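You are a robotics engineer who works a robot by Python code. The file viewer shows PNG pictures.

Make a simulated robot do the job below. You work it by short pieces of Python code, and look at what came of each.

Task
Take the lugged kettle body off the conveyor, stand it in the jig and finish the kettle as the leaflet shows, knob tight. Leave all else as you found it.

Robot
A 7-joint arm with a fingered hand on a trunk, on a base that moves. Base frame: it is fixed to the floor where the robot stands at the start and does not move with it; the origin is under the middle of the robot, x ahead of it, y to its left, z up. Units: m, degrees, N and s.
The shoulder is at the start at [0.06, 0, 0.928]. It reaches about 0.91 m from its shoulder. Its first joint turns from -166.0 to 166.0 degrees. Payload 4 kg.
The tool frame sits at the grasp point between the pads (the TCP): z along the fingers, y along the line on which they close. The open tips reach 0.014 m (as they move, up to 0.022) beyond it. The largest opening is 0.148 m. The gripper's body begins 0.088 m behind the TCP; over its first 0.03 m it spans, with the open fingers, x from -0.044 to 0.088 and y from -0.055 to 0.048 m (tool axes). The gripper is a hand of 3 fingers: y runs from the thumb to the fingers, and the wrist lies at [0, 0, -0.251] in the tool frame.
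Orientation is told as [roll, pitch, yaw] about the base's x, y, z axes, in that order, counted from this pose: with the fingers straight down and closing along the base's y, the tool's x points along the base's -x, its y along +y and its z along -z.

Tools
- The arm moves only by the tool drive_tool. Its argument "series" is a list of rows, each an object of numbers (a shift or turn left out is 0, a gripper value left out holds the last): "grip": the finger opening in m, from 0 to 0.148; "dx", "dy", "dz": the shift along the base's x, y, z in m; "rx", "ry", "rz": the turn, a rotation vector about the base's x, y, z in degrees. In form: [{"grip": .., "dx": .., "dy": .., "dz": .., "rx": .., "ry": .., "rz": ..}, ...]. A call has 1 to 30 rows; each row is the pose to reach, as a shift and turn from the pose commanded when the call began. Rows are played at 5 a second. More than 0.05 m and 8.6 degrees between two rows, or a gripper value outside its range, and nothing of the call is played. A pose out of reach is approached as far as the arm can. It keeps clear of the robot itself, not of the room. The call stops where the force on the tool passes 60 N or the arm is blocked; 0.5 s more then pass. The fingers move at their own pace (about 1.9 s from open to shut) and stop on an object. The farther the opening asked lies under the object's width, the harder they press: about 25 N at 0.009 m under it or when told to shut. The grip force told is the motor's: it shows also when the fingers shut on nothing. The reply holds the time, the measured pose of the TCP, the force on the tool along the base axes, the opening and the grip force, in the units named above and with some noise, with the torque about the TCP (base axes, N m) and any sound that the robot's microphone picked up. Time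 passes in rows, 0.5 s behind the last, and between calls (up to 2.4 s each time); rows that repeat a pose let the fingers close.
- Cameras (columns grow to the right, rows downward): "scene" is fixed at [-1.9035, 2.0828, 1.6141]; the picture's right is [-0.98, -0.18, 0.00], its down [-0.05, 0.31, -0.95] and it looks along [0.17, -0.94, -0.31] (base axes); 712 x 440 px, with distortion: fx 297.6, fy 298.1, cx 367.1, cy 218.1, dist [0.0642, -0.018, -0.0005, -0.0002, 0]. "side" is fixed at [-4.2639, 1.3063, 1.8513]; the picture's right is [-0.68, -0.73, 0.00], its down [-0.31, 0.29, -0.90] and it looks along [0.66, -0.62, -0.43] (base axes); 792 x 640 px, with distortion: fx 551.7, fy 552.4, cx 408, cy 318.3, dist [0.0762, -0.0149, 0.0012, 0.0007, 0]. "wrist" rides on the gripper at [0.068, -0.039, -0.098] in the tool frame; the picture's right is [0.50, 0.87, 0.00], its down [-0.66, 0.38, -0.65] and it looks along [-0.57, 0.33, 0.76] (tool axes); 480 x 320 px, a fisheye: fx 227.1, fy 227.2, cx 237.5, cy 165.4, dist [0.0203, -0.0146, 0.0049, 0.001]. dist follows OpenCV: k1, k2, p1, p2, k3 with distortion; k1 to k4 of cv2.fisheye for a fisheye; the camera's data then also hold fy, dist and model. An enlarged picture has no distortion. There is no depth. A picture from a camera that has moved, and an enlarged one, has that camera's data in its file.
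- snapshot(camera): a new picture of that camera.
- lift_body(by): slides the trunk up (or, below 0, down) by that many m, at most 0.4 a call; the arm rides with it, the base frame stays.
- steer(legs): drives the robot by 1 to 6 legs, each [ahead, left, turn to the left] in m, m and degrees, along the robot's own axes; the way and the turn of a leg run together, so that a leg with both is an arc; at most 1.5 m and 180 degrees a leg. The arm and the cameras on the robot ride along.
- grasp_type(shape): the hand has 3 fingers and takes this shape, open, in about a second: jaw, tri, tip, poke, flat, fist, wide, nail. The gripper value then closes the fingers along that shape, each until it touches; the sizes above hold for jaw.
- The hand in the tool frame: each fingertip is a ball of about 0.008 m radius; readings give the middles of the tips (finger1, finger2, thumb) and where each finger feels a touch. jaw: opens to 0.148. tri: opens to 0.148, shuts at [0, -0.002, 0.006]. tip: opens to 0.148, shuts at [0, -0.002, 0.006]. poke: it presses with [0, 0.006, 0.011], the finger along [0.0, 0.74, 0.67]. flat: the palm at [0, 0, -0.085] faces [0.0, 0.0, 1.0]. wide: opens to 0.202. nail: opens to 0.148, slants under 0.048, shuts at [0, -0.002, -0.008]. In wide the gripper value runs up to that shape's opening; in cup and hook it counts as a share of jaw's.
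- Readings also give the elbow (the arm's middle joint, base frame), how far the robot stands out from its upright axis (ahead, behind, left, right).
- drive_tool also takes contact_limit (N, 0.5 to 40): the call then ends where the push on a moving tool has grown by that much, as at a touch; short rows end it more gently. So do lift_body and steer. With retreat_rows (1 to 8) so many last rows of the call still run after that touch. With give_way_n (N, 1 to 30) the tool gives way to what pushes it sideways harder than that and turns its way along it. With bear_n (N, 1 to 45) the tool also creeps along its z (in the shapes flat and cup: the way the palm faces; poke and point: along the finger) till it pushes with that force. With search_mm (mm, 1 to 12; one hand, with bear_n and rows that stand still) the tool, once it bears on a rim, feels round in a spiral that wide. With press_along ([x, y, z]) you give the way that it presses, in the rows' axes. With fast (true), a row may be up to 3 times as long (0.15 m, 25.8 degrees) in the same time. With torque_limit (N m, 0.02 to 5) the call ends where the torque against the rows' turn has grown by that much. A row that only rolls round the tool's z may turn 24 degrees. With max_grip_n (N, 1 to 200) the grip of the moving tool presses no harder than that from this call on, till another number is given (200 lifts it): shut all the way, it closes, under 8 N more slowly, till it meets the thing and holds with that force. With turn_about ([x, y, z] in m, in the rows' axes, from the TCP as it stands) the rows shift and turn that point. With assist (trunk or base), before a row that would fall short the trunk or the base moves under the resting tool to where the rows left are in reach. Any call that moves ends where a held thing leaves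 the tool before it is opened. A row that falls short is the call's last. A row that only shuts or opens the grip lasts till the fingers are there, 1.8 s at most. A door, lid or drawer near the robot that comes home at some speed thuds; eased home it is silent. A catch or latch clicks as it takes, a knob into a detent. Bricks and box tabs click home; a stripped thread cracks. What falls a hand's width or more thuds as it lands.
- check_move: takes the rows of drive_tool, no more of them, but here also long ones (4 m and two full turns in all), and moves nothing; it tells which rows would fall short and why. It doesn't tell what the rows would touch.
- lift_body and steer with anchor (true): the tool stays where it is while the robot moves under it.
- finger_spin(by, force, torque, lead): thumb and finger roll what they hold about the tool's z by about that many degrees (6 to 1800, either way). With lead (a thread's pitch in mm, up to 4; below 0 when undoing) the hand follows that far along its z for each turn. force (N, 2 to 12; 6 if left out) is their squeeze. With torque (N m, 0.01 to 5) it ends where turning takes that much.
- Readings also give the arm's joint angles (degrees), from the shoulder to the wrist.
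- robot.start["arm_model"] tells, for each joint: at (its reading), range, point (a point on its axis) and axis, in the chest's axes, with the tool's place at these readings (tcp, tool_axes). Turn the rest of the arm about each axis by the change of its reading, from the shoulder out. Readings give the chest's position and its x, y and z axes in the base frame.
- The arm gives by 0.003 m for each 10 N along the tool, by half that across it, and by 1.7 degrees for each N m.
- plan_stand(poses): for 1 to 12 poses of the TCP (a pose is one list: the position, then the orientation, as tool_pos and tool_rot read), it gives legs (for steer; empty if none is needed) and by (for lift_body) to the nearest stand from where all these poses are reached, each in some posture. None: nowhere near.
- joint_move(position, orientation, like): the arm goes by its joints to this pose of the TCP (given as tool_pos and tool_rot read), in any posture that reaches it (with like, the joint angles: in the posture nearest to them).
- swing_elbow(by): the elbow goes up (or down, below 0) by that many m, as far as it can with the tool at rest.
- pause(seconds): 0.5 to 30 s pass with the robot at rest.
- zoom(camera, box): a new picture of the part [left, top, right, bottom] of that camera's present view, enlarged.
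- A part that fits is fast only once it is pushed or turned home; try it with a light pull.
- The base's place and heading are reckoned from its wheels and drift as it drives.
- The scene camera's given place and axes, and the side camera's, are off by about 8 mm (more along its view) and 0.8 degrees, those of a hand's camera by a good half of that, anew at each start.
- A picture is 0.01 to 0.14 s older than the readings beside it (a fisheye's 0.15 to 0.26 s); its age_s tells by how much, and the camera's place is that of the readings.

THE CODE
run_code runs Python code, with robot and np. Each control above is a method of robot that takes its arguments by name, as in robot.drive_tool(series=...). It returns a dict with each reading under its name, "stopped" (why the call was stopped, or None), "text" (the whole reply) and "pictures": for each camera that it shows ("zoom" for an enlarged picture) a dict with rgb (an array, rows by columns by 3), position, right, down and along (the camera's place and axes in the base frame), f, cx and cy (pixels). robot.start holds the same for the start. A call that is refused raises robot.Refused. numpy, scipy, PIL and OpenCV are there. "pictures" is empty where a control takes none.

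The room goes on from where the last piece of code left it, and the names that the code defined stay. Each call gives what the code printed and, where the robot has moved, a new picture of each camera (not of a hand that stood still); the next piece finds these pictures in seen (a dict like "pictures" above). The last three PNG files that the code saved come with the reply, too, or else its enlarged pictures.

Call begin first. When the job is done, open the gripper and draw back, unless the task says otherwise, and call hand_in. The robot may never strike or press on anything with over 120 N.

Request:
begin()

```text
The code runs in /workdir/runs/start0.
time: 0.0
tool_pos: [0.072, -0.4048, 1.135]
tool_rot: [-0.2, 0.0, 0.0]
force: [-0.7, 0.3, 0.6]
moment: [-0.02, 0.04, 0.01]
finger_gap: 0.148
grasp_force: 0.0
shape: jaw
fingertips: [[0.0713, 0.0407, 0.0064], [-0.0713, 0.0415, 0.0062], [-0.0005, -0.0828, 0.0054]]
joint angles: [-46.0, -29.2, -94.6, 58.3, -32.5, 115.2, -154.4]
elbow: [-0.0303, -0.1489, 1.2197]
trunk travel left (down, up): [-0.363, 0.227]
robot x, y, heading: [0.0022, 0.0011, -0.3]
stands out: [0.261, 0.285, 0.356, 0.497]
chest position: [0.0015, -0.0007, 0.9273]
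chest axes: [[1.0, 0.0, 0.0001], [0.0, 1.0, 0.0], [-0.0001, 0.0, 1.0]]
at 0 s; pictures: scene, wrist, side
```

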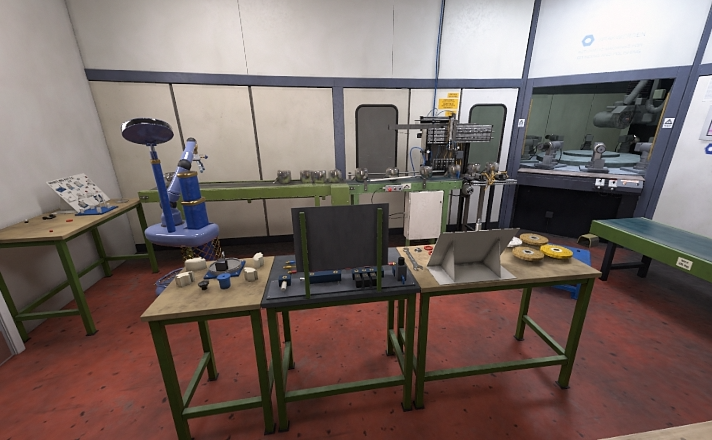

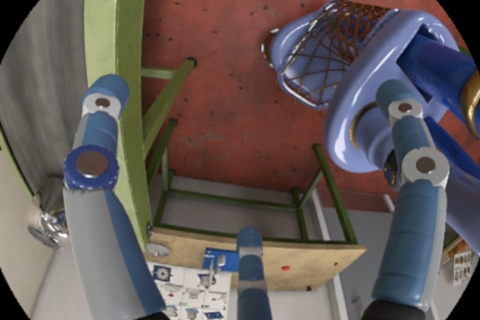

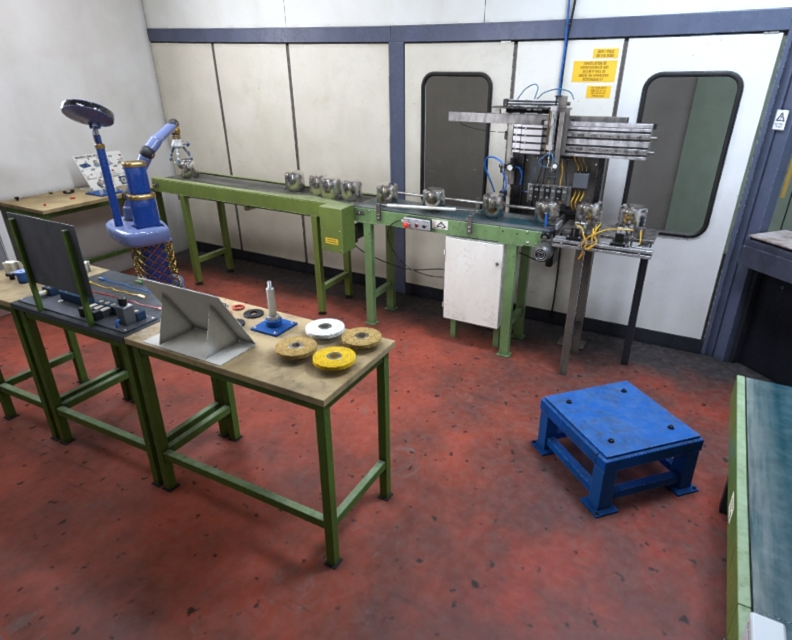

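```python
from PIL import Image
import numpy as np, cv2
print(robot.start.keys())
print(robot.start['arm_model'])
def save(p,name):
    Image.fromarray(p['rgb']).save(name)
r=robot.zoom(camera='scene',box=[0,160,150,260]); save(r['pictures']['zoom'],'a.png')
print({k:v for k,v in r['pictures']['zoom'].items() if k!='rgb'}, r['pictures']['zoom']['rgb'].shape)
r=robot.zoom(camera='side',box=[0,130,160,240]); save(r['pictures']['zoom'],'b.png')
r=robot.zoom(camera='side',box=[140,110,400,250]); save(r['pictures']['zoom'],'c.png')
```

```text
dict_keys(['stopped', 'text', 'time', 'tool_pos', 'tool_rot', 'force', 'moment', 'finger_gap', 'grasp_force', 'shape', 'fingertips', 'joint angles', 'elbow', 'trunk travel left (down, up)', 'robot x, y, heading', 'stands out', 'chest position', 'chest axes', 'pictures', 'arm_model'])
{'at': [-45.98, -29.15, -94.6, 58.27, -32.47, 115.16, -154.42], 'range': [[-164.0, 164.0], [-84.0, 118.0], [-147.0, 147.0], [2.0, 147.0], [-164.0, 164.0], [-115.0, 115.0], [-172.0, 172.0]], 'point': [[0.0601, 0.0, -0.1617], [0.0601, 0.0, 0.0002], [0.0259, -0.0353, 0.0884], [-0.0295, -0.145, 0.2927], [-0.0124, -0.2261, 0.3647], [0.0734, -0.4056, 0.4584], [0.0735, -0.4056, 0.3884]], 'axis': [[-0.0001, 0.0, -1.0], [-0.7191, 0.6949, 0.0], [-0.3384, -0.3503, 0.8734], [0.6626, 0.5703, 0.4855], [0.3903, -0.8162, 0.426], [0.9022, 0.4313, -0.0003], [0.0002, -0.001, -1.0]], 'slides': [False, False, False, False, False, False, False], 'tcp': [0.0735, -0.4058, 0.2077], 'tool_axes': [[-1.0, 0.0005, -0.0002], [0.0005, 1.0, -0.001], [0.0002, -0.001, -1.0]]}
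{'position': array([-1.9035,  2.0828,  1.6141]), 'right': array([-0.9843, -0.1764,  0.    ]), 'down': array([-0.0548,  0.3059, -0.9505]), 'along': array([ 0.1676, -0.9356, -0.3108]), 'f': 1359.1, 'cx': 1596.3, 'cy': 256.6, 'age_s': 0.112} (443, 712, 3)
at 0 s; pictures: a.png, b.png, c.png
```

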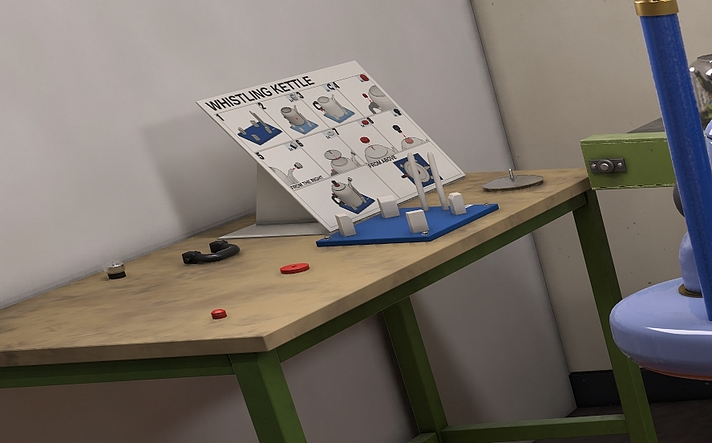

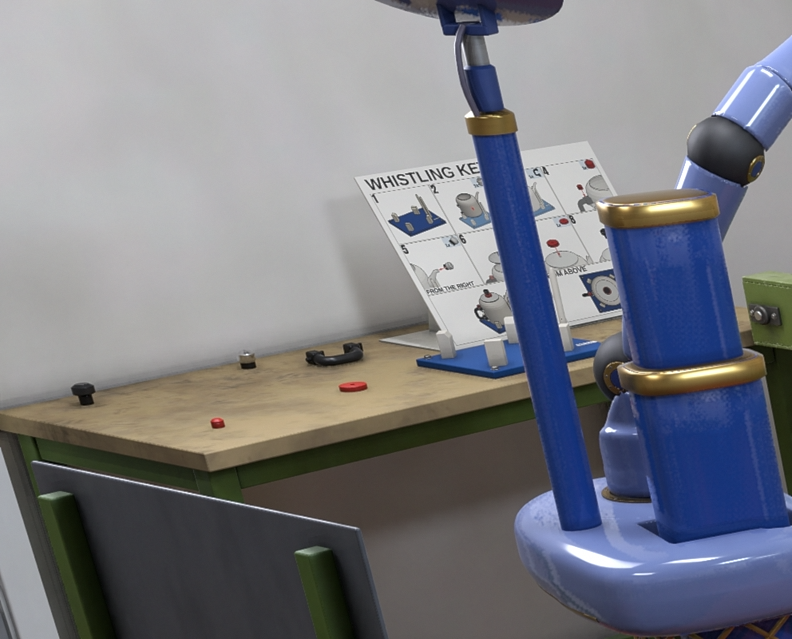

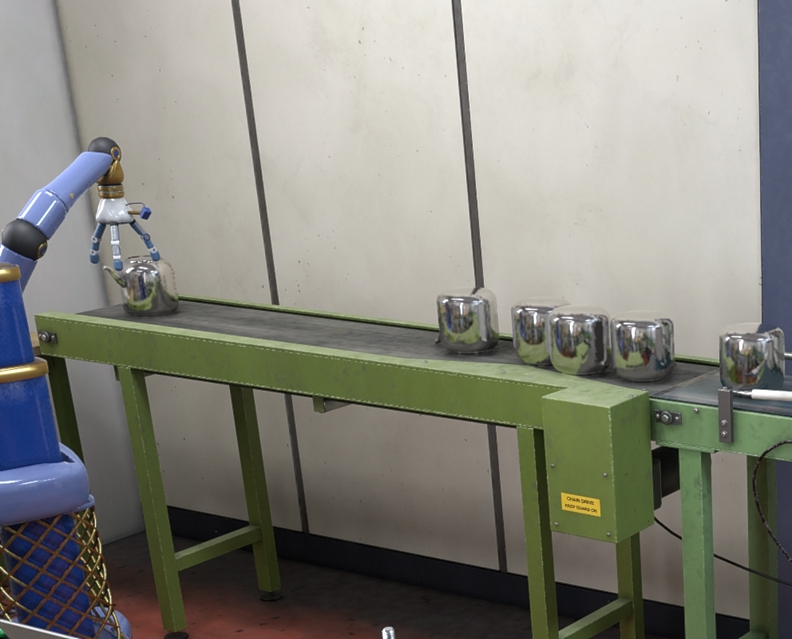

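```python
r=robot.zoom(camera='scene',box=[40,168,115,218]); save(r['pictures']['zoom'],'a.png')
r=robot.zoom(camera='side',box=[65,140,135,200]); save(r['pictures']['zoom'],'b.png')
r=robot.zoom(camera='side',box=[160,140,220,190]); save(r['pictures']['zoom'],'c.png')
```

```text
at 0 s; pictures: a.png, b.png, c.png
```

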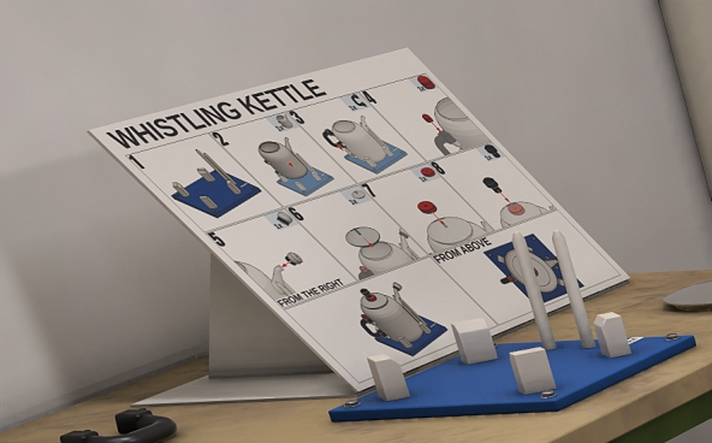

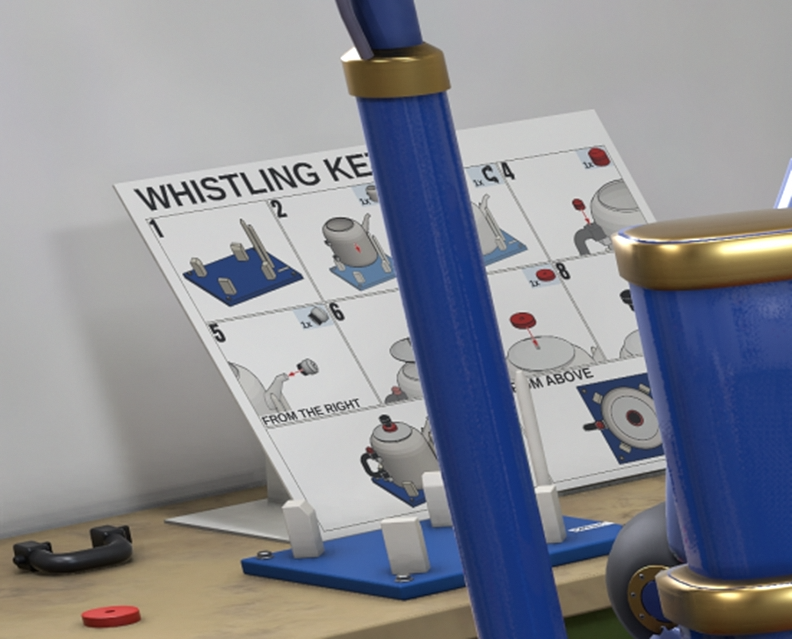

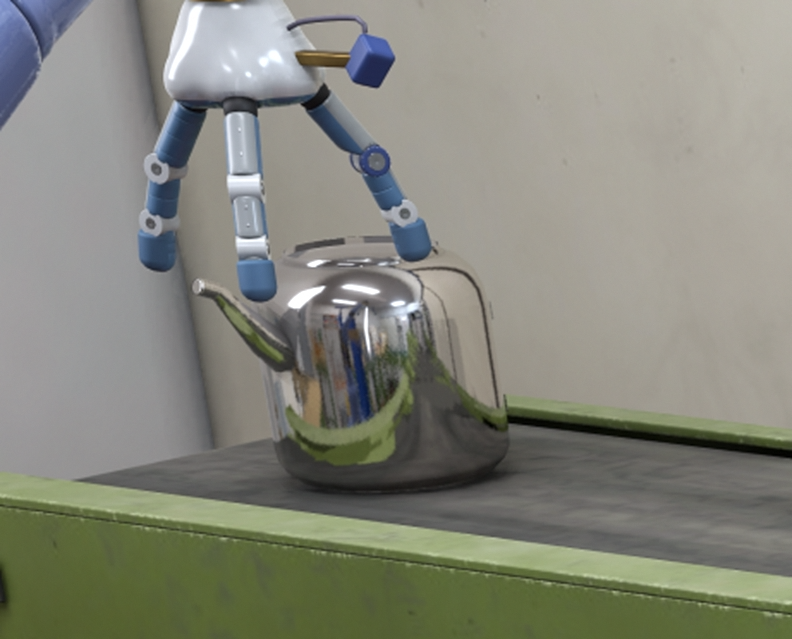

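```python
from scipy.spatial.transform import Rotation as Rot
for k,p in robot.start['pictures'].items():
    print(k,{a:b for a,b in p.items() if a!='rgb'})
def ray(p,u,v):
    fx=p['f']; fy=p.get('fy',fx)
    K=np.array([[fx,0,p['cx']],[0,fy,p['cy']],[0,0,1.]])
    pt=np.array([[[u,v]]],float)
    if p.get('dist') is not None:
        d=np.array(p['dist'],float)
        if 'fish' in str(p.get('model')):
            x=(u-p['cx'])/fx; y=(v-p['cy'])/fy
            td=np.hypot(x,y); th=td
            for _ in range(20):
                th=td/(1+d[0]*th**2+d[1]*th**4+d[2]*th**6+d[3]*th**8)
            s=np.sin(th)/max(td,1e-9)
            c=np.array([x*s,y*s,np.cos(th)])
        else:
            q=cv2.undistortPoints(pt,K,d)[0,0]; c=np.array([q[0],q[1],1])
    else:
        c=np.array([(u-p['cx'])/fx,(v-p['cy'])/fy,1])
    D=c[0]*np.array(p['right'])+c[1]*np.array(p['down'])+c[2]*np.array(p['along'])
    return np.array(p['position'],float),D/np.linalg.norm(D)
def proj(p,X):
    X=np.atleast_2d(np.array(X,float))-np.array(p['position'])
    c=np.stack([X@np.array(p['right']),X@np.array(p['down']),X@np.array(p['along'])],1)
    fx=p['f']; fy=p.get('fy',fx)
    if p.get('dist') is not None:
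        d=np.array(p['dist'],float)
        if 'fish' in str(p.get('model')):
            r=np.hypot(c[:,0],c[:,1]); th=np.arctan2(r,c[:,2])
            td=th*(1+d[0]*th**2+d[1]*th**4+d[2]*th**6+d[3]*th**8)
            s=td/np.maximum(r,1e-9)
            return np.stack([p['cx']+fx*c[:,0]*s,p['cy']+fy*c[:,1]*s],1)
        K=np.array([[fx,0,p['cx']],[0,fy,p['cy']],[0,0,1.]])
        return cv2.projectPoints(c,np.zeros(3),np.zeros(3),K,d)[0][:,0]
    return np.stack([p['cx']+fx*c[:,0]/c[:,2],p['cy']+fy*c[:,1]/c[:,2]],1)
def tri(rays):
    A=np.zeros((3,3));b=np.zeros(3)
    for o,d in rays:
        M=np.eye(3)-np.outer(d,d);A+=M;b+=M@o
    X=np.linalg.solve(A,b)
    return X,[round(float(np.linalg.norm((np.eye(3)-np.outer(d,d))@(X-o))),4) for o,d in rays]
def onz(p,u,v,z):
    o,d=ray(p,u,v); return o+d*(z-o[2])/d[2]
np.set_printoptions(precision=4,suppress=True)
za=robot.zoom(camera='scene',box=[0,160,150,260])['pictures']['zoom']
zb=robot.zoom(camera='side',box=[0,130,160,240])['pictures']['zoom']
for n,a,b in [('cap',(218,314),(217,423)),('disc',(295,268),(353,386)),('whistle',(116,270),(247,359)),('corner',(265,337),(207,456)),('leafTL',(196,101),(355,177)),('leafTR',(355,61),(588,141)),('jigL',(317,241),(417,360)),('jigN',(429,235),(497,371))]:
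    print(n,tri([ray(za,*a),ray(zb,*b)]))
save(za,'a.png')
r=robot.zoom(camera='scene',box=[130,130,230,200]); save(r['pictures']['zoom'],'b.png'); zc=r['pictures']['zoom']
r=robot.zoom(camera='scene',box=[260,140,520,220]); save(r['pictures']['zoom'],'c.png')
```

```text
scene {'position': array([-1.9035,  2.0828,  1.6141]), 'right': array([-0.9843, -0.1764,  0.    ]), 'down': array([-0.0548,  0.3059, -0.9505]), 'along': array([ 0.1676, -0.9356, -0.3108]), 'f': 297.6, 'cx': 367.1, 'cy': 218.1, 'fy': 298.1, 'dist': array([ 0.0642, -0.018 , -0.0005, -0.0002,  0.    ]), 'model': 'radial', 'age_s': 0.112}
wrist {'position': array([ 0.0045, -0.4462,  1.2338]), 'right': array([-0.4987,  0.8668, -0.0013]), 'down': array([0.6556, 0.3782, 0.6536]), 'along': array([ 0.567 ,  0.3251, -0.7568]), 'f': 227.1, 'cx': 237.5, 'cy': 165.4, 'fy': 227.2, 'dist': array([ 0.0203, -0.0146,  0.0049,  0.001 ]), 'model': 'fisheye', 'age_s': 0.197}
side {'position': array([-4.2639,  1.3063,  1.8513]), 'right': array([-0.6826, -0.7308,  0.    ]), 'down': array([-0.3138,  0.2931, -0.9031]), 'along': array([ 0.66  , -0.6165, -0.4293]), 'f': 551.7, 'cx': 408.0, 'cy': 318.3, 'fy': 552.4, 'dist': array([ 0.0762, -0.0149,  0.0012,  0.0007,  0.    ]), 'model': 'radial', 'age_s': 0.129}
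cap (array([0.7109, 0.4129, 0.8049]), [0.0202, 0.0202])
disc (array([0.8383, 0.1956, 0.8042]), [0.0217, 0.0217])
whistle (array([1.1258, 0.2737, 0.8099]), [0.0211, 0.0211])
corner (array([0.5511, 0.4647, 0.7952]), [0.0202, 0.0202])
leafTL (array([1.1577, 0.049 , 1.0691]), [0.0242, 0.0242])
leafTR (array([ 1.3003, -0.3596,  1.0685]), [0.0264, 0.0264])
jigL (array([0.9439, 0.0727, 0.8099]), [0.0237, 0.0237])
jigN (array([0.7671, 0.0051, 0.8112]), [0.0234, 0.0234])
at 0 s; pictures: a.png, b.png, c.png
```

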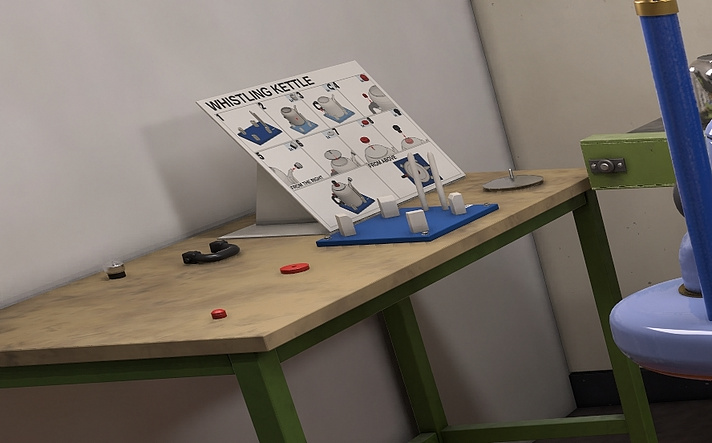

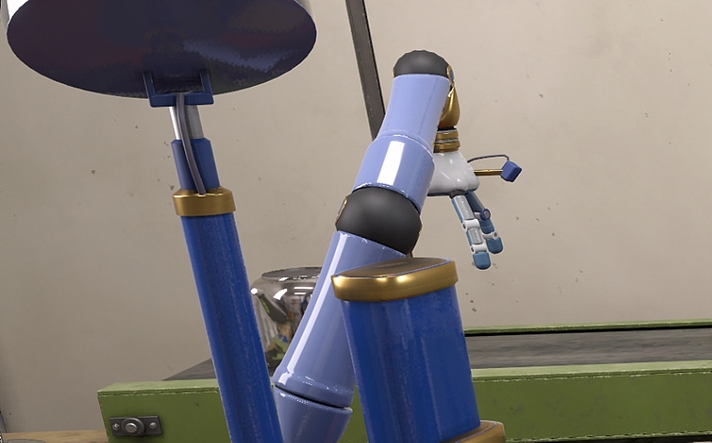

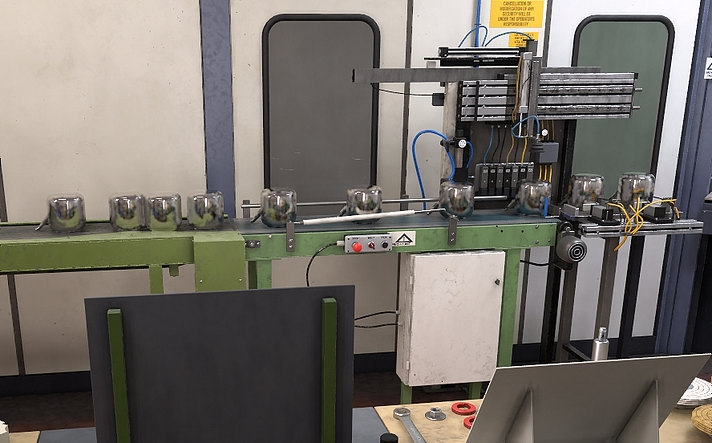

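```python
zd=robot.zoom(camera='side',box=[160,140,220,190])['pictures']['zoom']
print('ktop',tri([ray(zc,298,272),ray(zd,362,246)]))
ze=robot.zoom(camera='side',box=[140,110,400,250])['pictures']['zoom']
print('conv corner',tri([ray(zc,99,388),ray(ze,36,316)]))
print('hand cam',tri([ray(zc,511,171),ray(zd,371,60)]))
print('table far corner',onz(za,588,170,0.795))
R0=np.diag([-1.,1,-1])
def RR(rpy): return Rot.from_euler('xyz',rpy,degrees=True).as_matrix()@R0
def rpy(R): return Rot.from_matrix(R@R0.T).as_euler('xyz',degrees=True)
class S: pass
st=S(); st.last=robot.start
st.p=np.array(robot.start['tool_pos'],float); st.R=RR(robot.start['tool_rot'])
def upd(r,sync=False):
    st.last=r
    if sync or r.get('stopped'):
        st.p=np.array(r['tool_pos'],float); st.R=RR(r['tool_rot'])
    return r
def brief(r):
    print('t',r.get('time'),'pos',r['tool_pos'],'rot',r['tool_rot'],'F',r['force'],'M',r['moment'],'gap',r['finger_gap'],'gf',r['grasp_force'],'stop',r['stopped'])
def rows_to(p,R,step=0.04,astep=8,grip=None,hold=0,n=None):
    dp=np.array(p,float)-st.p; rv=Rot.from_matrix(R@st.R.T).as_rotvec(degrees=True)
    if n is None: n=int(max(1,np.ceil(np.linalg.norm(dp)/step),np.ceil(np.linalg.norm(rv)/astep)))
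    rows=[]
    for i in list(range(1,n+1))+[n]*hold:
        a=i/n; d=dict(dx=dp[0]*a,dy=dp[1]*a,dz=dp[2]*a,rx=rv[0]*a,ry=rv[1]*a,rz=rv[2]*a)
        d={k:float(v) for k,v in d.items()}
        if grip is not None: d['grip']=float(grip)
        rows.append(d)
    return rows
def check(p,R):
    dp=np.array(p,float)-st.p; rv=Rot.from_matrix(R@st.R.T).as_rotvec(degrees=True)
    n=int(min(30,max(1,np.ceil(np.linalg.norm(dp)/0.04),np.ceil(np.linalg.norm(rv)/8))))
    r=robot.check_move(series=rows_to(p,R,n=n)); print(r['text']); return r
print(check([0.2,-0.5,1.2],RR([0,0,-90])).keys())
```

```text
ktop (array([ 0.6802, -0.6937,  1.0403]), [0.0285, 0.0285])
conv corner (array([ 0.8307, -0.4216,  0.8945]), [0.0315, 0.0315])
hand cam (array([ 0.077 , -0.4727,  1.2469]), [0.0275, 0.0275])
table far corner [ 1.0468 -0.6151  0.795 ]
would fall short: row 4, 5, 6, 7, 8, 9, 10, 11, 12 (row 4: joint 3, 6 at its end (1 is at the shoulder); short by 0.017 m and 8.0 degrees; the last pose is in reach with the trunk moved by 0.2 m; with assist the robot looks for a place from which the rows are in reach)
fingertips at the last pose, as now bent (base frame): [[0.242, -0.43, 1.195], [0.242, -0.572, 1.195], [0.119, -0.501, 1.195]]
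dict_keys(['stopped', 'text', 'would fall short', 'fingertips at the last pose, as now bent (base frame)', 'pictures'])
at 0 s; pictures: scene, wrist, side, 012_zoom.png, 013_zoom.png
```

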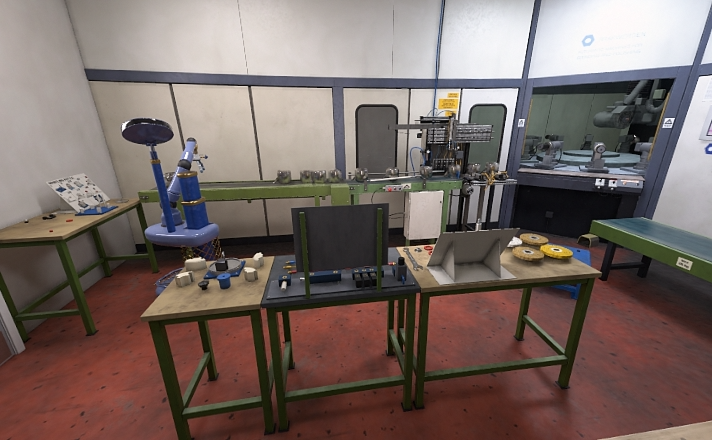

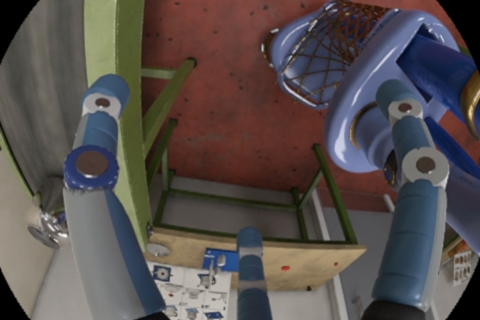

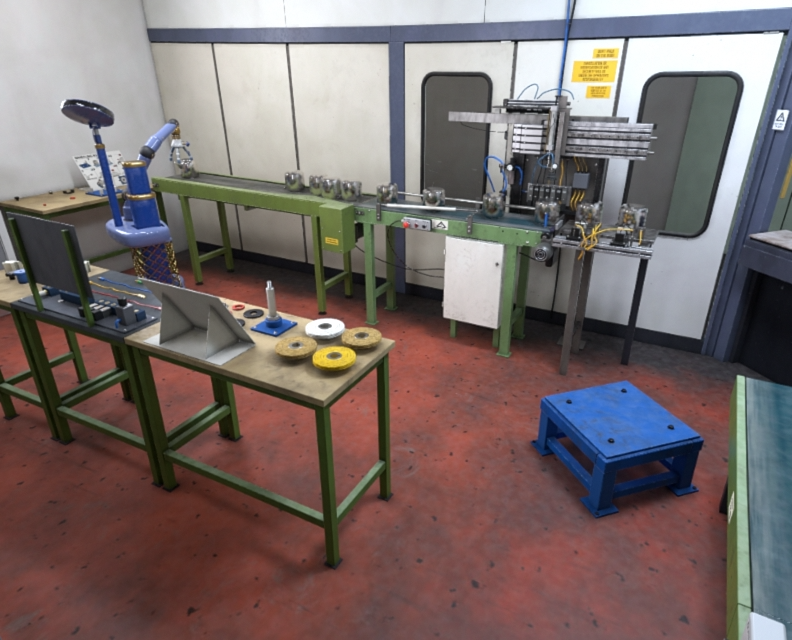

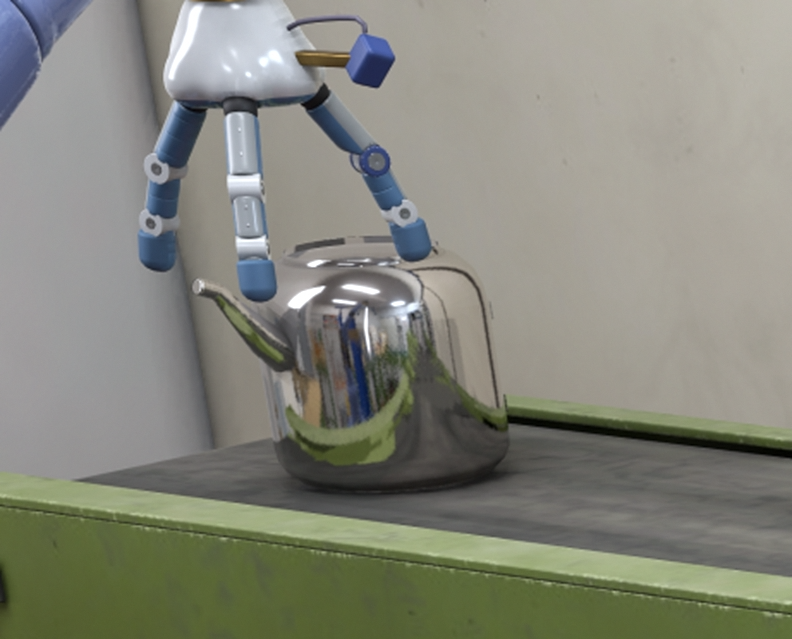

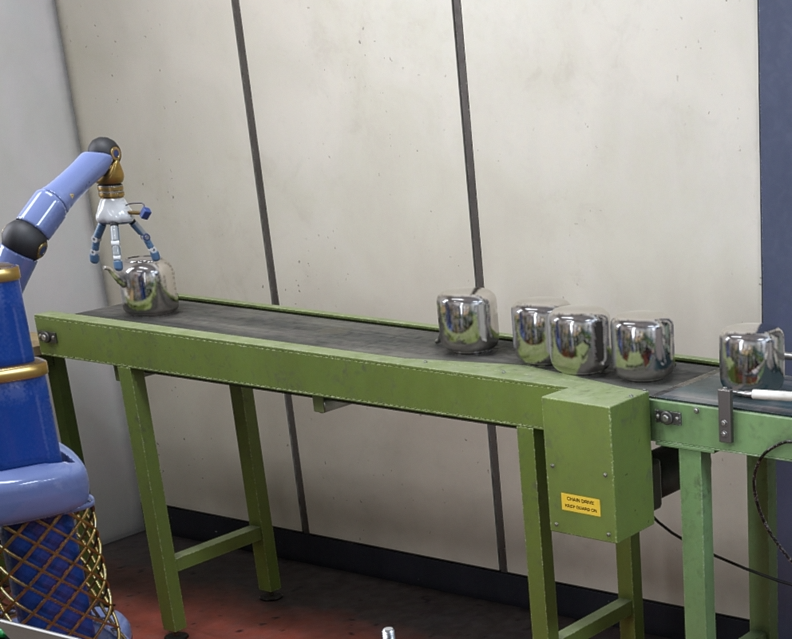

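```python
w=robot.start['pictures']['wrist']
for uv in [(117,2),(119,100),(128,170),(146,225),(84,2),(86,80)]:
    print(uv,onz(w,*uv,0.89))
for uv in [(150,228),(250,240),(366,246)]:
    print(uv,onz(w,*uv,0.795))
print(onz(w,42,237,1.03))
AM=robot.start['arm_model']
def fk(q,chest=None,CA=None):
    T=np.eye(4); pts=[]
    for i in range(7):
        a=np.array(AM['axis'][i],float);a/=np.linalg.norm(a);p=np.array(AM['point'][i],float)
        pts.append(T[:3,:3]@p+T[:3,3])
        Ri=Rot.from_rotvec(a*np.radians(q[i]-AM['at'][i])).as_matrix()
        Ti=np.eye(4);Ti[:3,:3]=Ri;Ti[:3,3]=p-Ri@p;T=T@Ti
    p=T[:3,:3]@np.array(AM['tcp'])+T[:3,3];R=T[:3,:3]@np.array(AM['tool_axes']).T
    if chest is None: chest=np.array(st.last['chest position']);CA=np.array(st.last['chest axes']).T
    return CA@p+chest,CA@R,[CA@x+chest for x in pts]
print(fk(robot.start['joint angles'])[:2])
def move(p,R=None,step=0.04,astep=8,grip=None,hold=0,n=None,quiet=False,**kw):
    if R is None: R=st.R
    p=np.array(p,float)
    while True:
        rows=rows_to(p,R,step,astep,grip,hold,n)
        part=rows[:30]; l=part[-1]
        r=robot.drive_tool(series=part,**kw)
        st.p=st.p+np.array([l['dx'],l['dy'],l['dz']]); st.R=Rot.from_rotvec([l['rx'],l['ry'],l['rz']],degrees=True).as_matrix()@st.R
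        upd(r)
        if len(rows)<=30 or r['stopped']: break
    if not quiet: brief(r)
    return r
check([0.45,-0.25,1.13],RR([0,0,0]))
check([0.5,-0.2,1.13],RR([0,-20,-10]))
```

```text
(117, 2) [ 0.0743 -0.6124  0.89  ]
(119, 100) [ 0.2344 -0.5559  0.89  ]
(128, 170) [ 0.3943 -0.501   0.89  ]
(146, 225) [ 0.5883 -0.413   0.89  ]
(84, 2) [ 0.0906 -0.6723  0.89  ]
(86, 80) [ 0.223  -0.6305  0.89  ]
(150, 228) [ 0.7604 -0.3857  0.795 ]
(250, 240) [ 0.6298 -0.033   0.795 ]
(366, 246) [0.4638 0.5069 0.795 ]
[ 0.6386 -0.6861  1.03  ]
(array([ 0.0749, -0.4065,  1.1346]), array([[-1.    ,  0.0005, -0.0001],
       [ 0.0005,  1.    ,  0.0004],
       [ 0.0001,  0.0004, -1.    ]]))
every row is in reach
fingertips at the last pose, as now bent (base frame): [[0.38, -0.21, 1.125], [0.522, -0.21, 1.125], [0.451, -0.333, 1.125]]
every row is in reach
fingertips at the last pose, as now bent (base frame): [[0.445, -0.149, 1.101], [0.576, -0.173, 1.15], [0.489, -0.282, 1.125]]
at 0 s; pictures: scene, wrist, side
```

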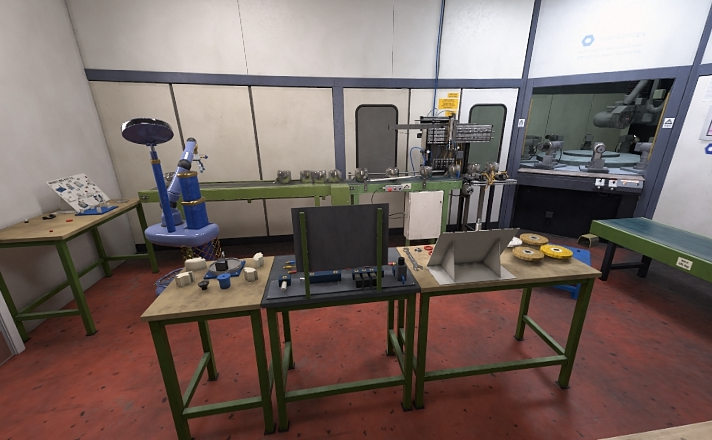

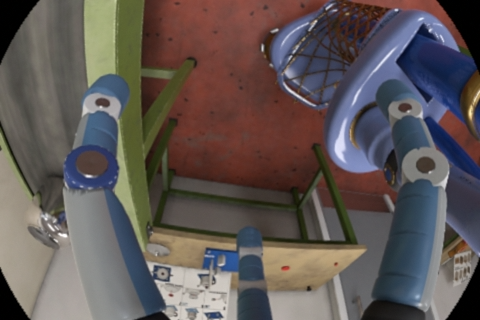

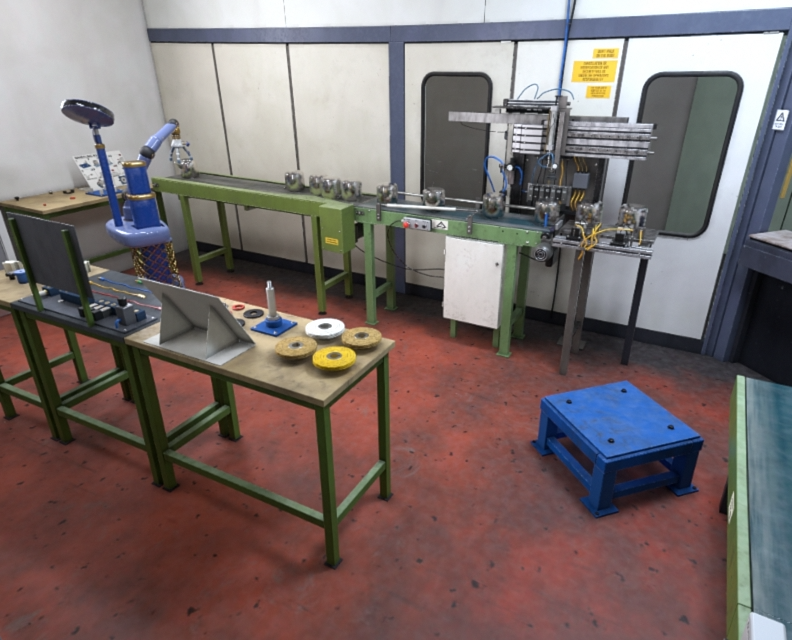

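```python
r=move([0.45,-0.25,1.13],RR([0,0,0]))
check([0.66,-0.15,1.12],RR([0,-25,-20]))
r=move([0.66,-0.15,1.12],RR([0,-25,-20]))
print(r['text'])
```

```text
t 2.9 pos [0.4502, -0.2481, 1.1292] rot [-0.1, -0.2, -0.2] F [-0.2, -0.9, 0.9] M [-0.01, -0.02, -0.03] gap 0.148 gf 0.1 stop None
every row is in reach
fingertips at the last pose, as now bent (base frame): [[0.617, -0.091, 1.086], [0.738, -0.135, 1.146], [0.636, -0.229, 1.115]]
t 4.7 pos [0.6601, -0.1495, 1.1197] rot [0.0, -24.9, -19.8] F [0.4, 0.8, -0.1] M [0.02, -0.01, -0.02] gap 0.148 gf 0.1 stop None
time: 4.7
tool_pos: [0.6601, -0.1495, 1.1197]
tool_rot: [0.0, -24.9, -19.8]
force: [0.4, 0.8, -0.1]
moment: [0.02, -0.01, -0.02]
finger_gap: 0.148
grasp_force: 0.1
shape: jaw
fingertips: [[0.0713, 0.0407, 0.0064], [-0.0713, 0.0415, 0.0062], [-0.0005, -0.0828, 0.0054]]
joint angles: [-158.0, -44.2, -130.9, 19.1, -44.6, 97.6, -77.4]
elbow: [0.3035, -0.0695, 1.1561]
joints allow a turn about the tool's z of: [250.0, -90.0]
trunk travel left (down, up): [-0.363, 0.227]
robot x, y, heading: [0.0022, 0.0011, -0.3]
stands out: [0.749, 0.285, 0.356, 0.261]
chest position: [0.0019, -0.0006, 0.927]
chest axes: [[1.0, 0.0, -0.0004], [0.0, 1.0, -0.0002], [0.0004, 0.0002, 1.0]]
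at 5 s; pictures: scene, wrist, side
```

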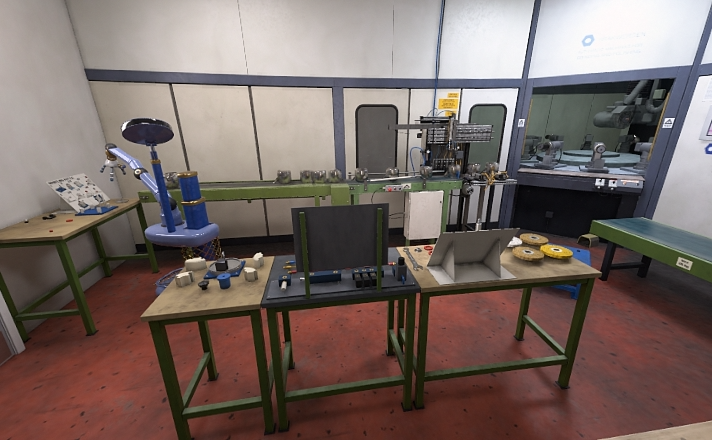

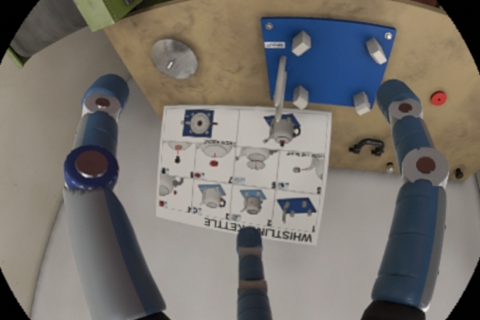

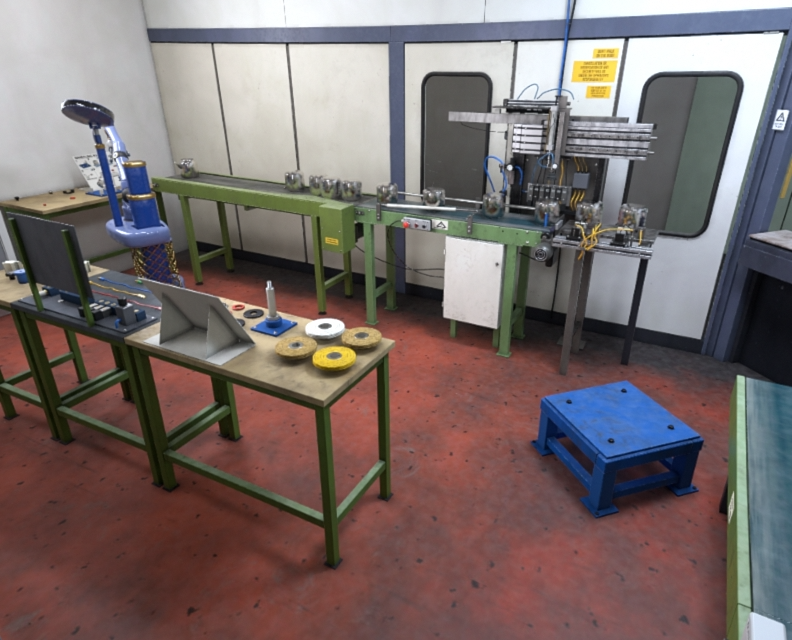

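```python
W=[]
def Z(box,name=None,cam='wrist',flip=False,scale=1):
    p=robot.zoom(camera=cam,box=[float(b) for b in box])['pictures']['zoom']
    if name:
        im=Image.fromarray(p['rgb'])
        if flip: im=im.rotate(180)
        if scale!=1: im=im.resize((int(im.width*scale),int(im.height*scale)),Image.LANCZOS)
        im.save(name)
    return p
w1=seen['wrist']
p=Z([150,100,340,250],'a.png',flip=True,scale=2); print(p['rgb'].shape,{a:b for a,b in p.items() if a!='rgb'})
p=Z([235,140,335,225],'b.png',flip=True,scale=2)
p=Z([150,140,250,225],'c.png',flip=True,scale=2)
```

```text
(480, 480, 3) {'position': array([ 0.5497, -0.153 ,  1.1804]), 'right': array([-0.1326,  0.968 , -0.2128]), 'down': array([0.4266, 0.2496, 0.8693]), 'along': array([ 0.8947,  0.0244, -0.446 ]), 'f': 515.2, 'cx': 218.5, 'cy': 213.7, 'age_s': 0.184}
at 5 s; pictures: a.png, b.png, c.png
```

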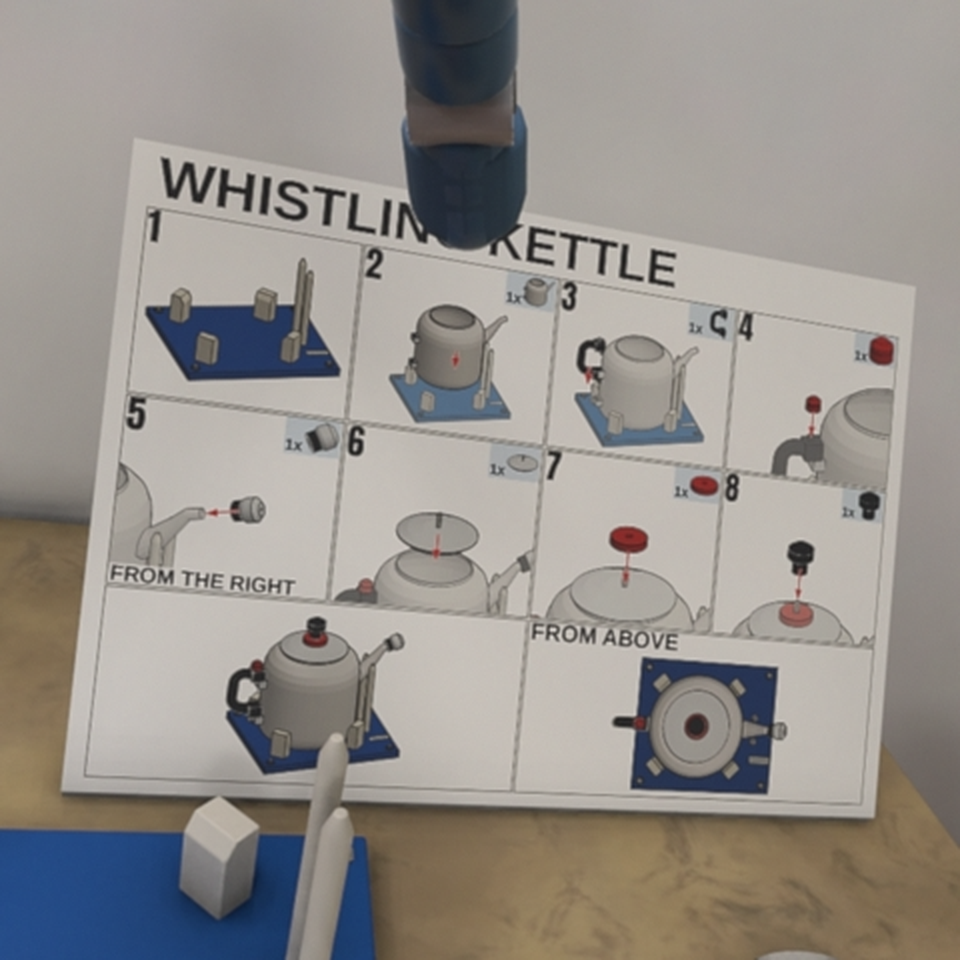

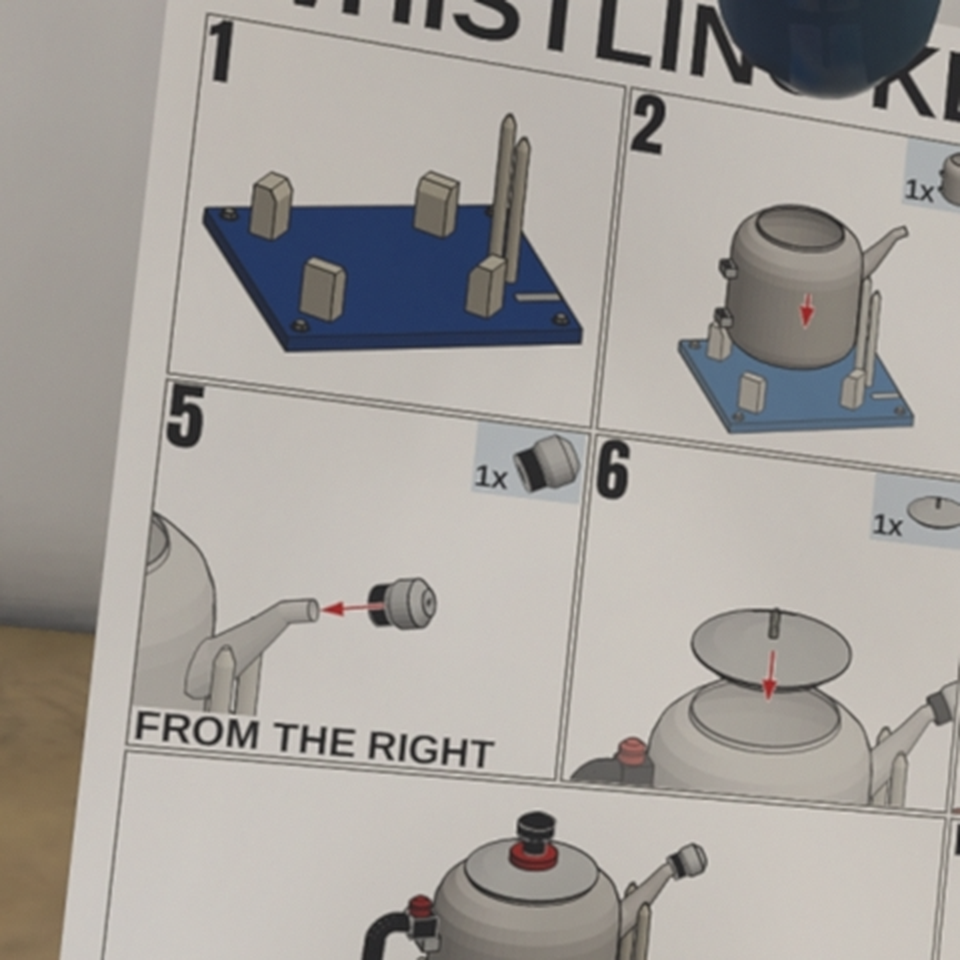

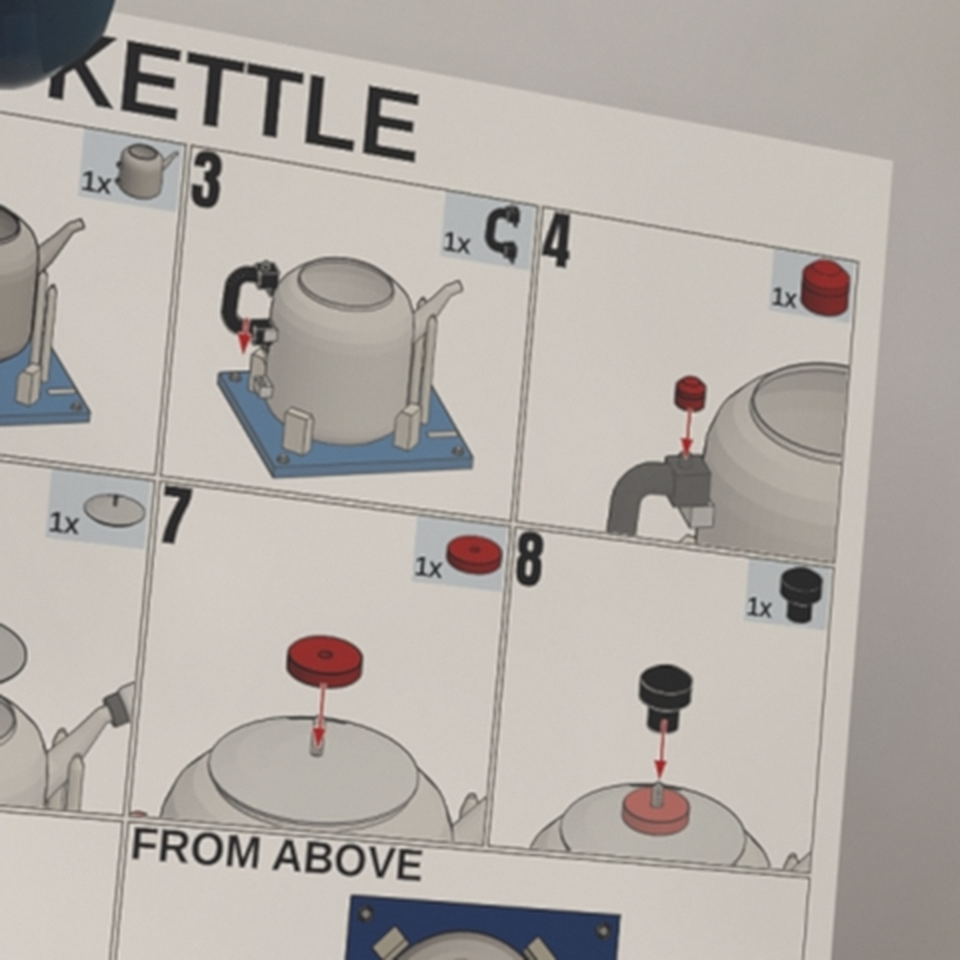

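```python
def multi(boxes,name,flip=True,cam='wrist',size=640):
    ims=[];ps=[]
    for b in boxes:
        p=robot.zoom(camera=cam,box=[float(x) for x in b])['pictures']['zoom'];ps.append(p)
        im=Image.fromarray(p['rgb'])
        if flip: im=im.rotate(180)
        ims.append(im.resize((size,int(size*im.height/im.width)),Image.LANCZOS))
    out=Image.new('RGB',(size*len(ims),max(i.height for i in ims)))
    for i,im in enumerate(ims): out.paste(im,(i*size,0))
    out.save(name); return ps
multi([[193,178,233,218],[232,183,272,223]],'a.png')
multi([[155,170,195,210],[260,108,304,152]],'b.png')
multi([[345,125,400,180],[250,10,400,130]],'c.png')
```

```text
at 5 s; pictures: a.png, b.png, c.png
```

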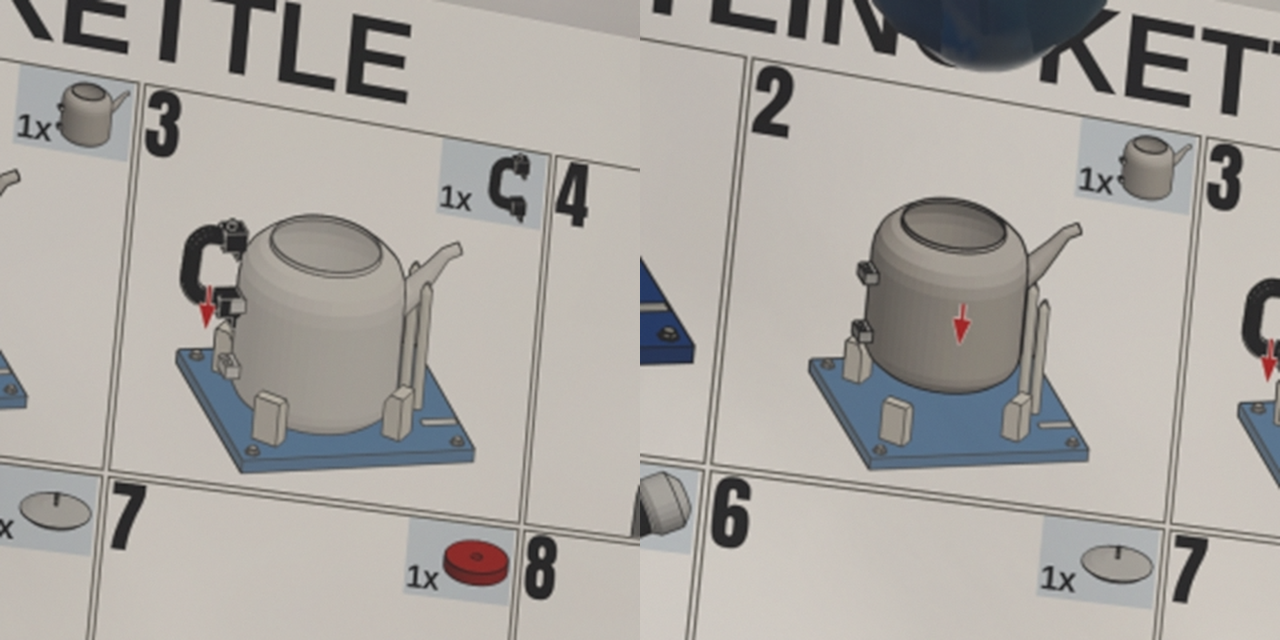

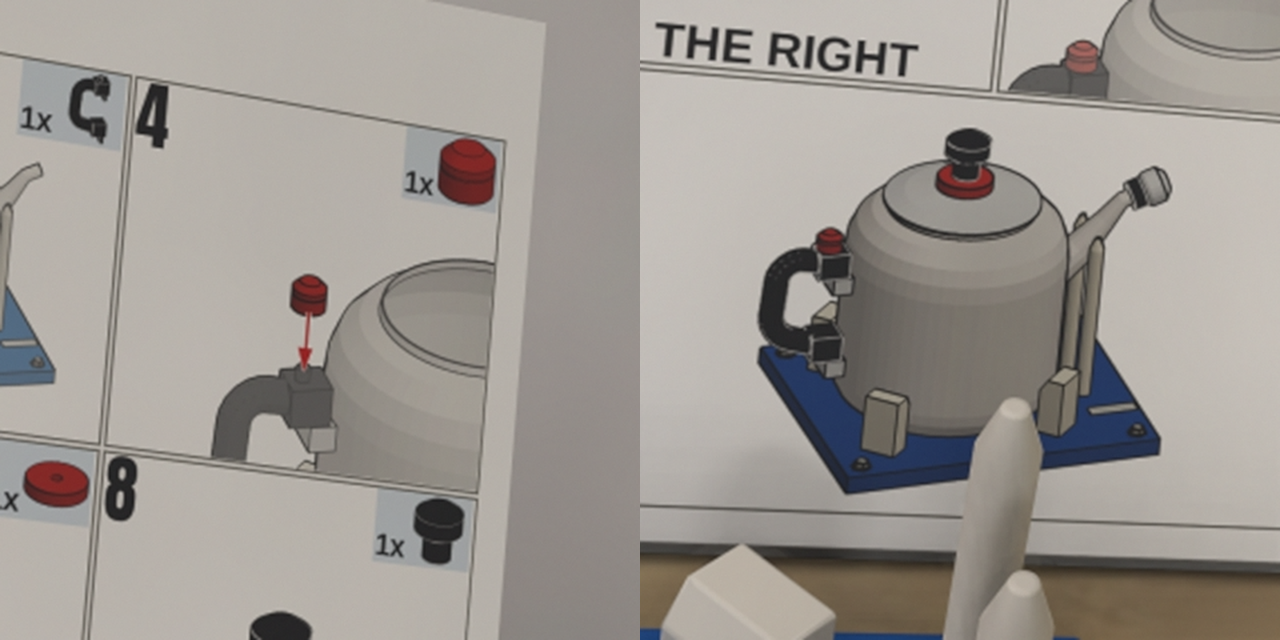

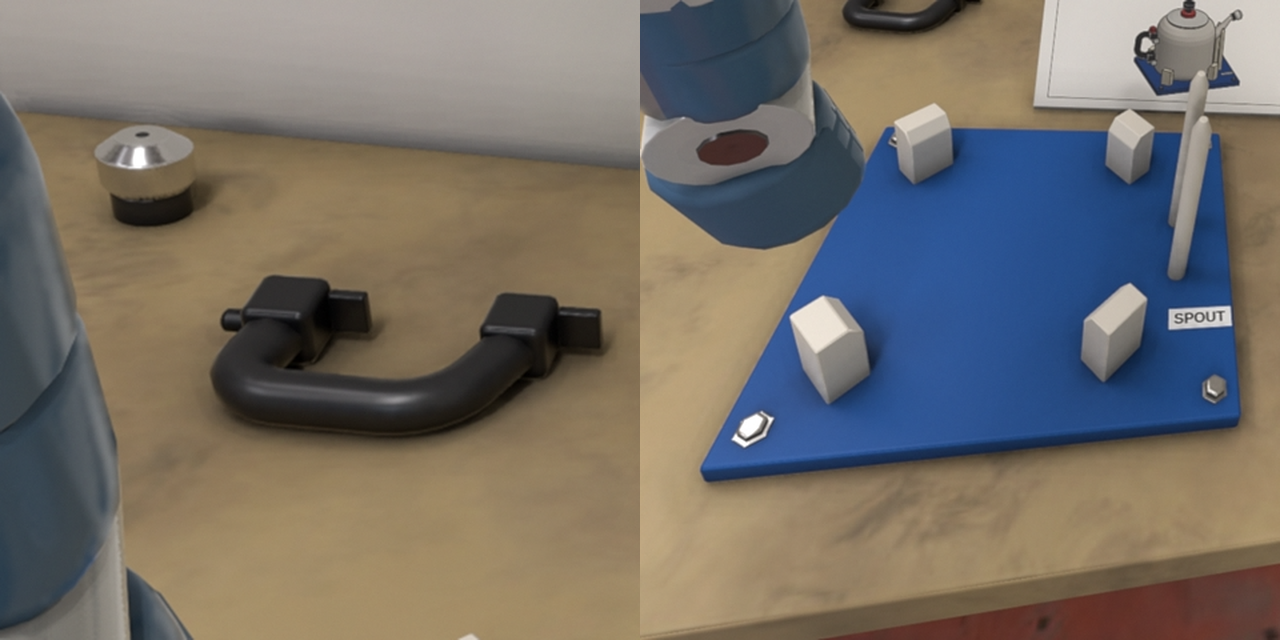

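```python
w0=robot.start['pictures']['wrist']
print('disc',tri([ray(w0,285,268),ray(w1,438,98)]))
print('lid',tri([ray(w0,157,250),ray(w1,174,59)]))
for n,uv in dict(j1=(262,18),j2=(396,29),handle=(367,148),whistle=(390,168),knob=(459,175),e1=(103,30),e2=(440,9),e3=(160,117)).items():
    print(n,onz(w1,*uv,0.8))
zp=Z([0,100,300,400],'a.png',cam='side')
zq=Z([100,100,260,320],'b.png',cam='scene')
```

```text
disc (array([0.731 , 0.218 , 0.8252]), [0.0011, 0.0011])
lid (array([ 0.8557, -0.3266,  0.8263]), [0.0013, 0.0013])
j1 [ 0.7369 -0.1673  0.8   ]
j2 [0.6612 0.056  0.8   ]
handle [0.9979 0.2069 0.8   ]
whistle [1.0527 0.3463 0.8   ]
knob [0.9469 0.6297 0.8   ]
e1 [ 0.8134 -0.5181  0.8   ]
e2 [0.5819 0.1055 0.8   ]
e3 [ 1.12   -0.4089  0.8   ]
at 5 s; pictures: a.png, b.png
```

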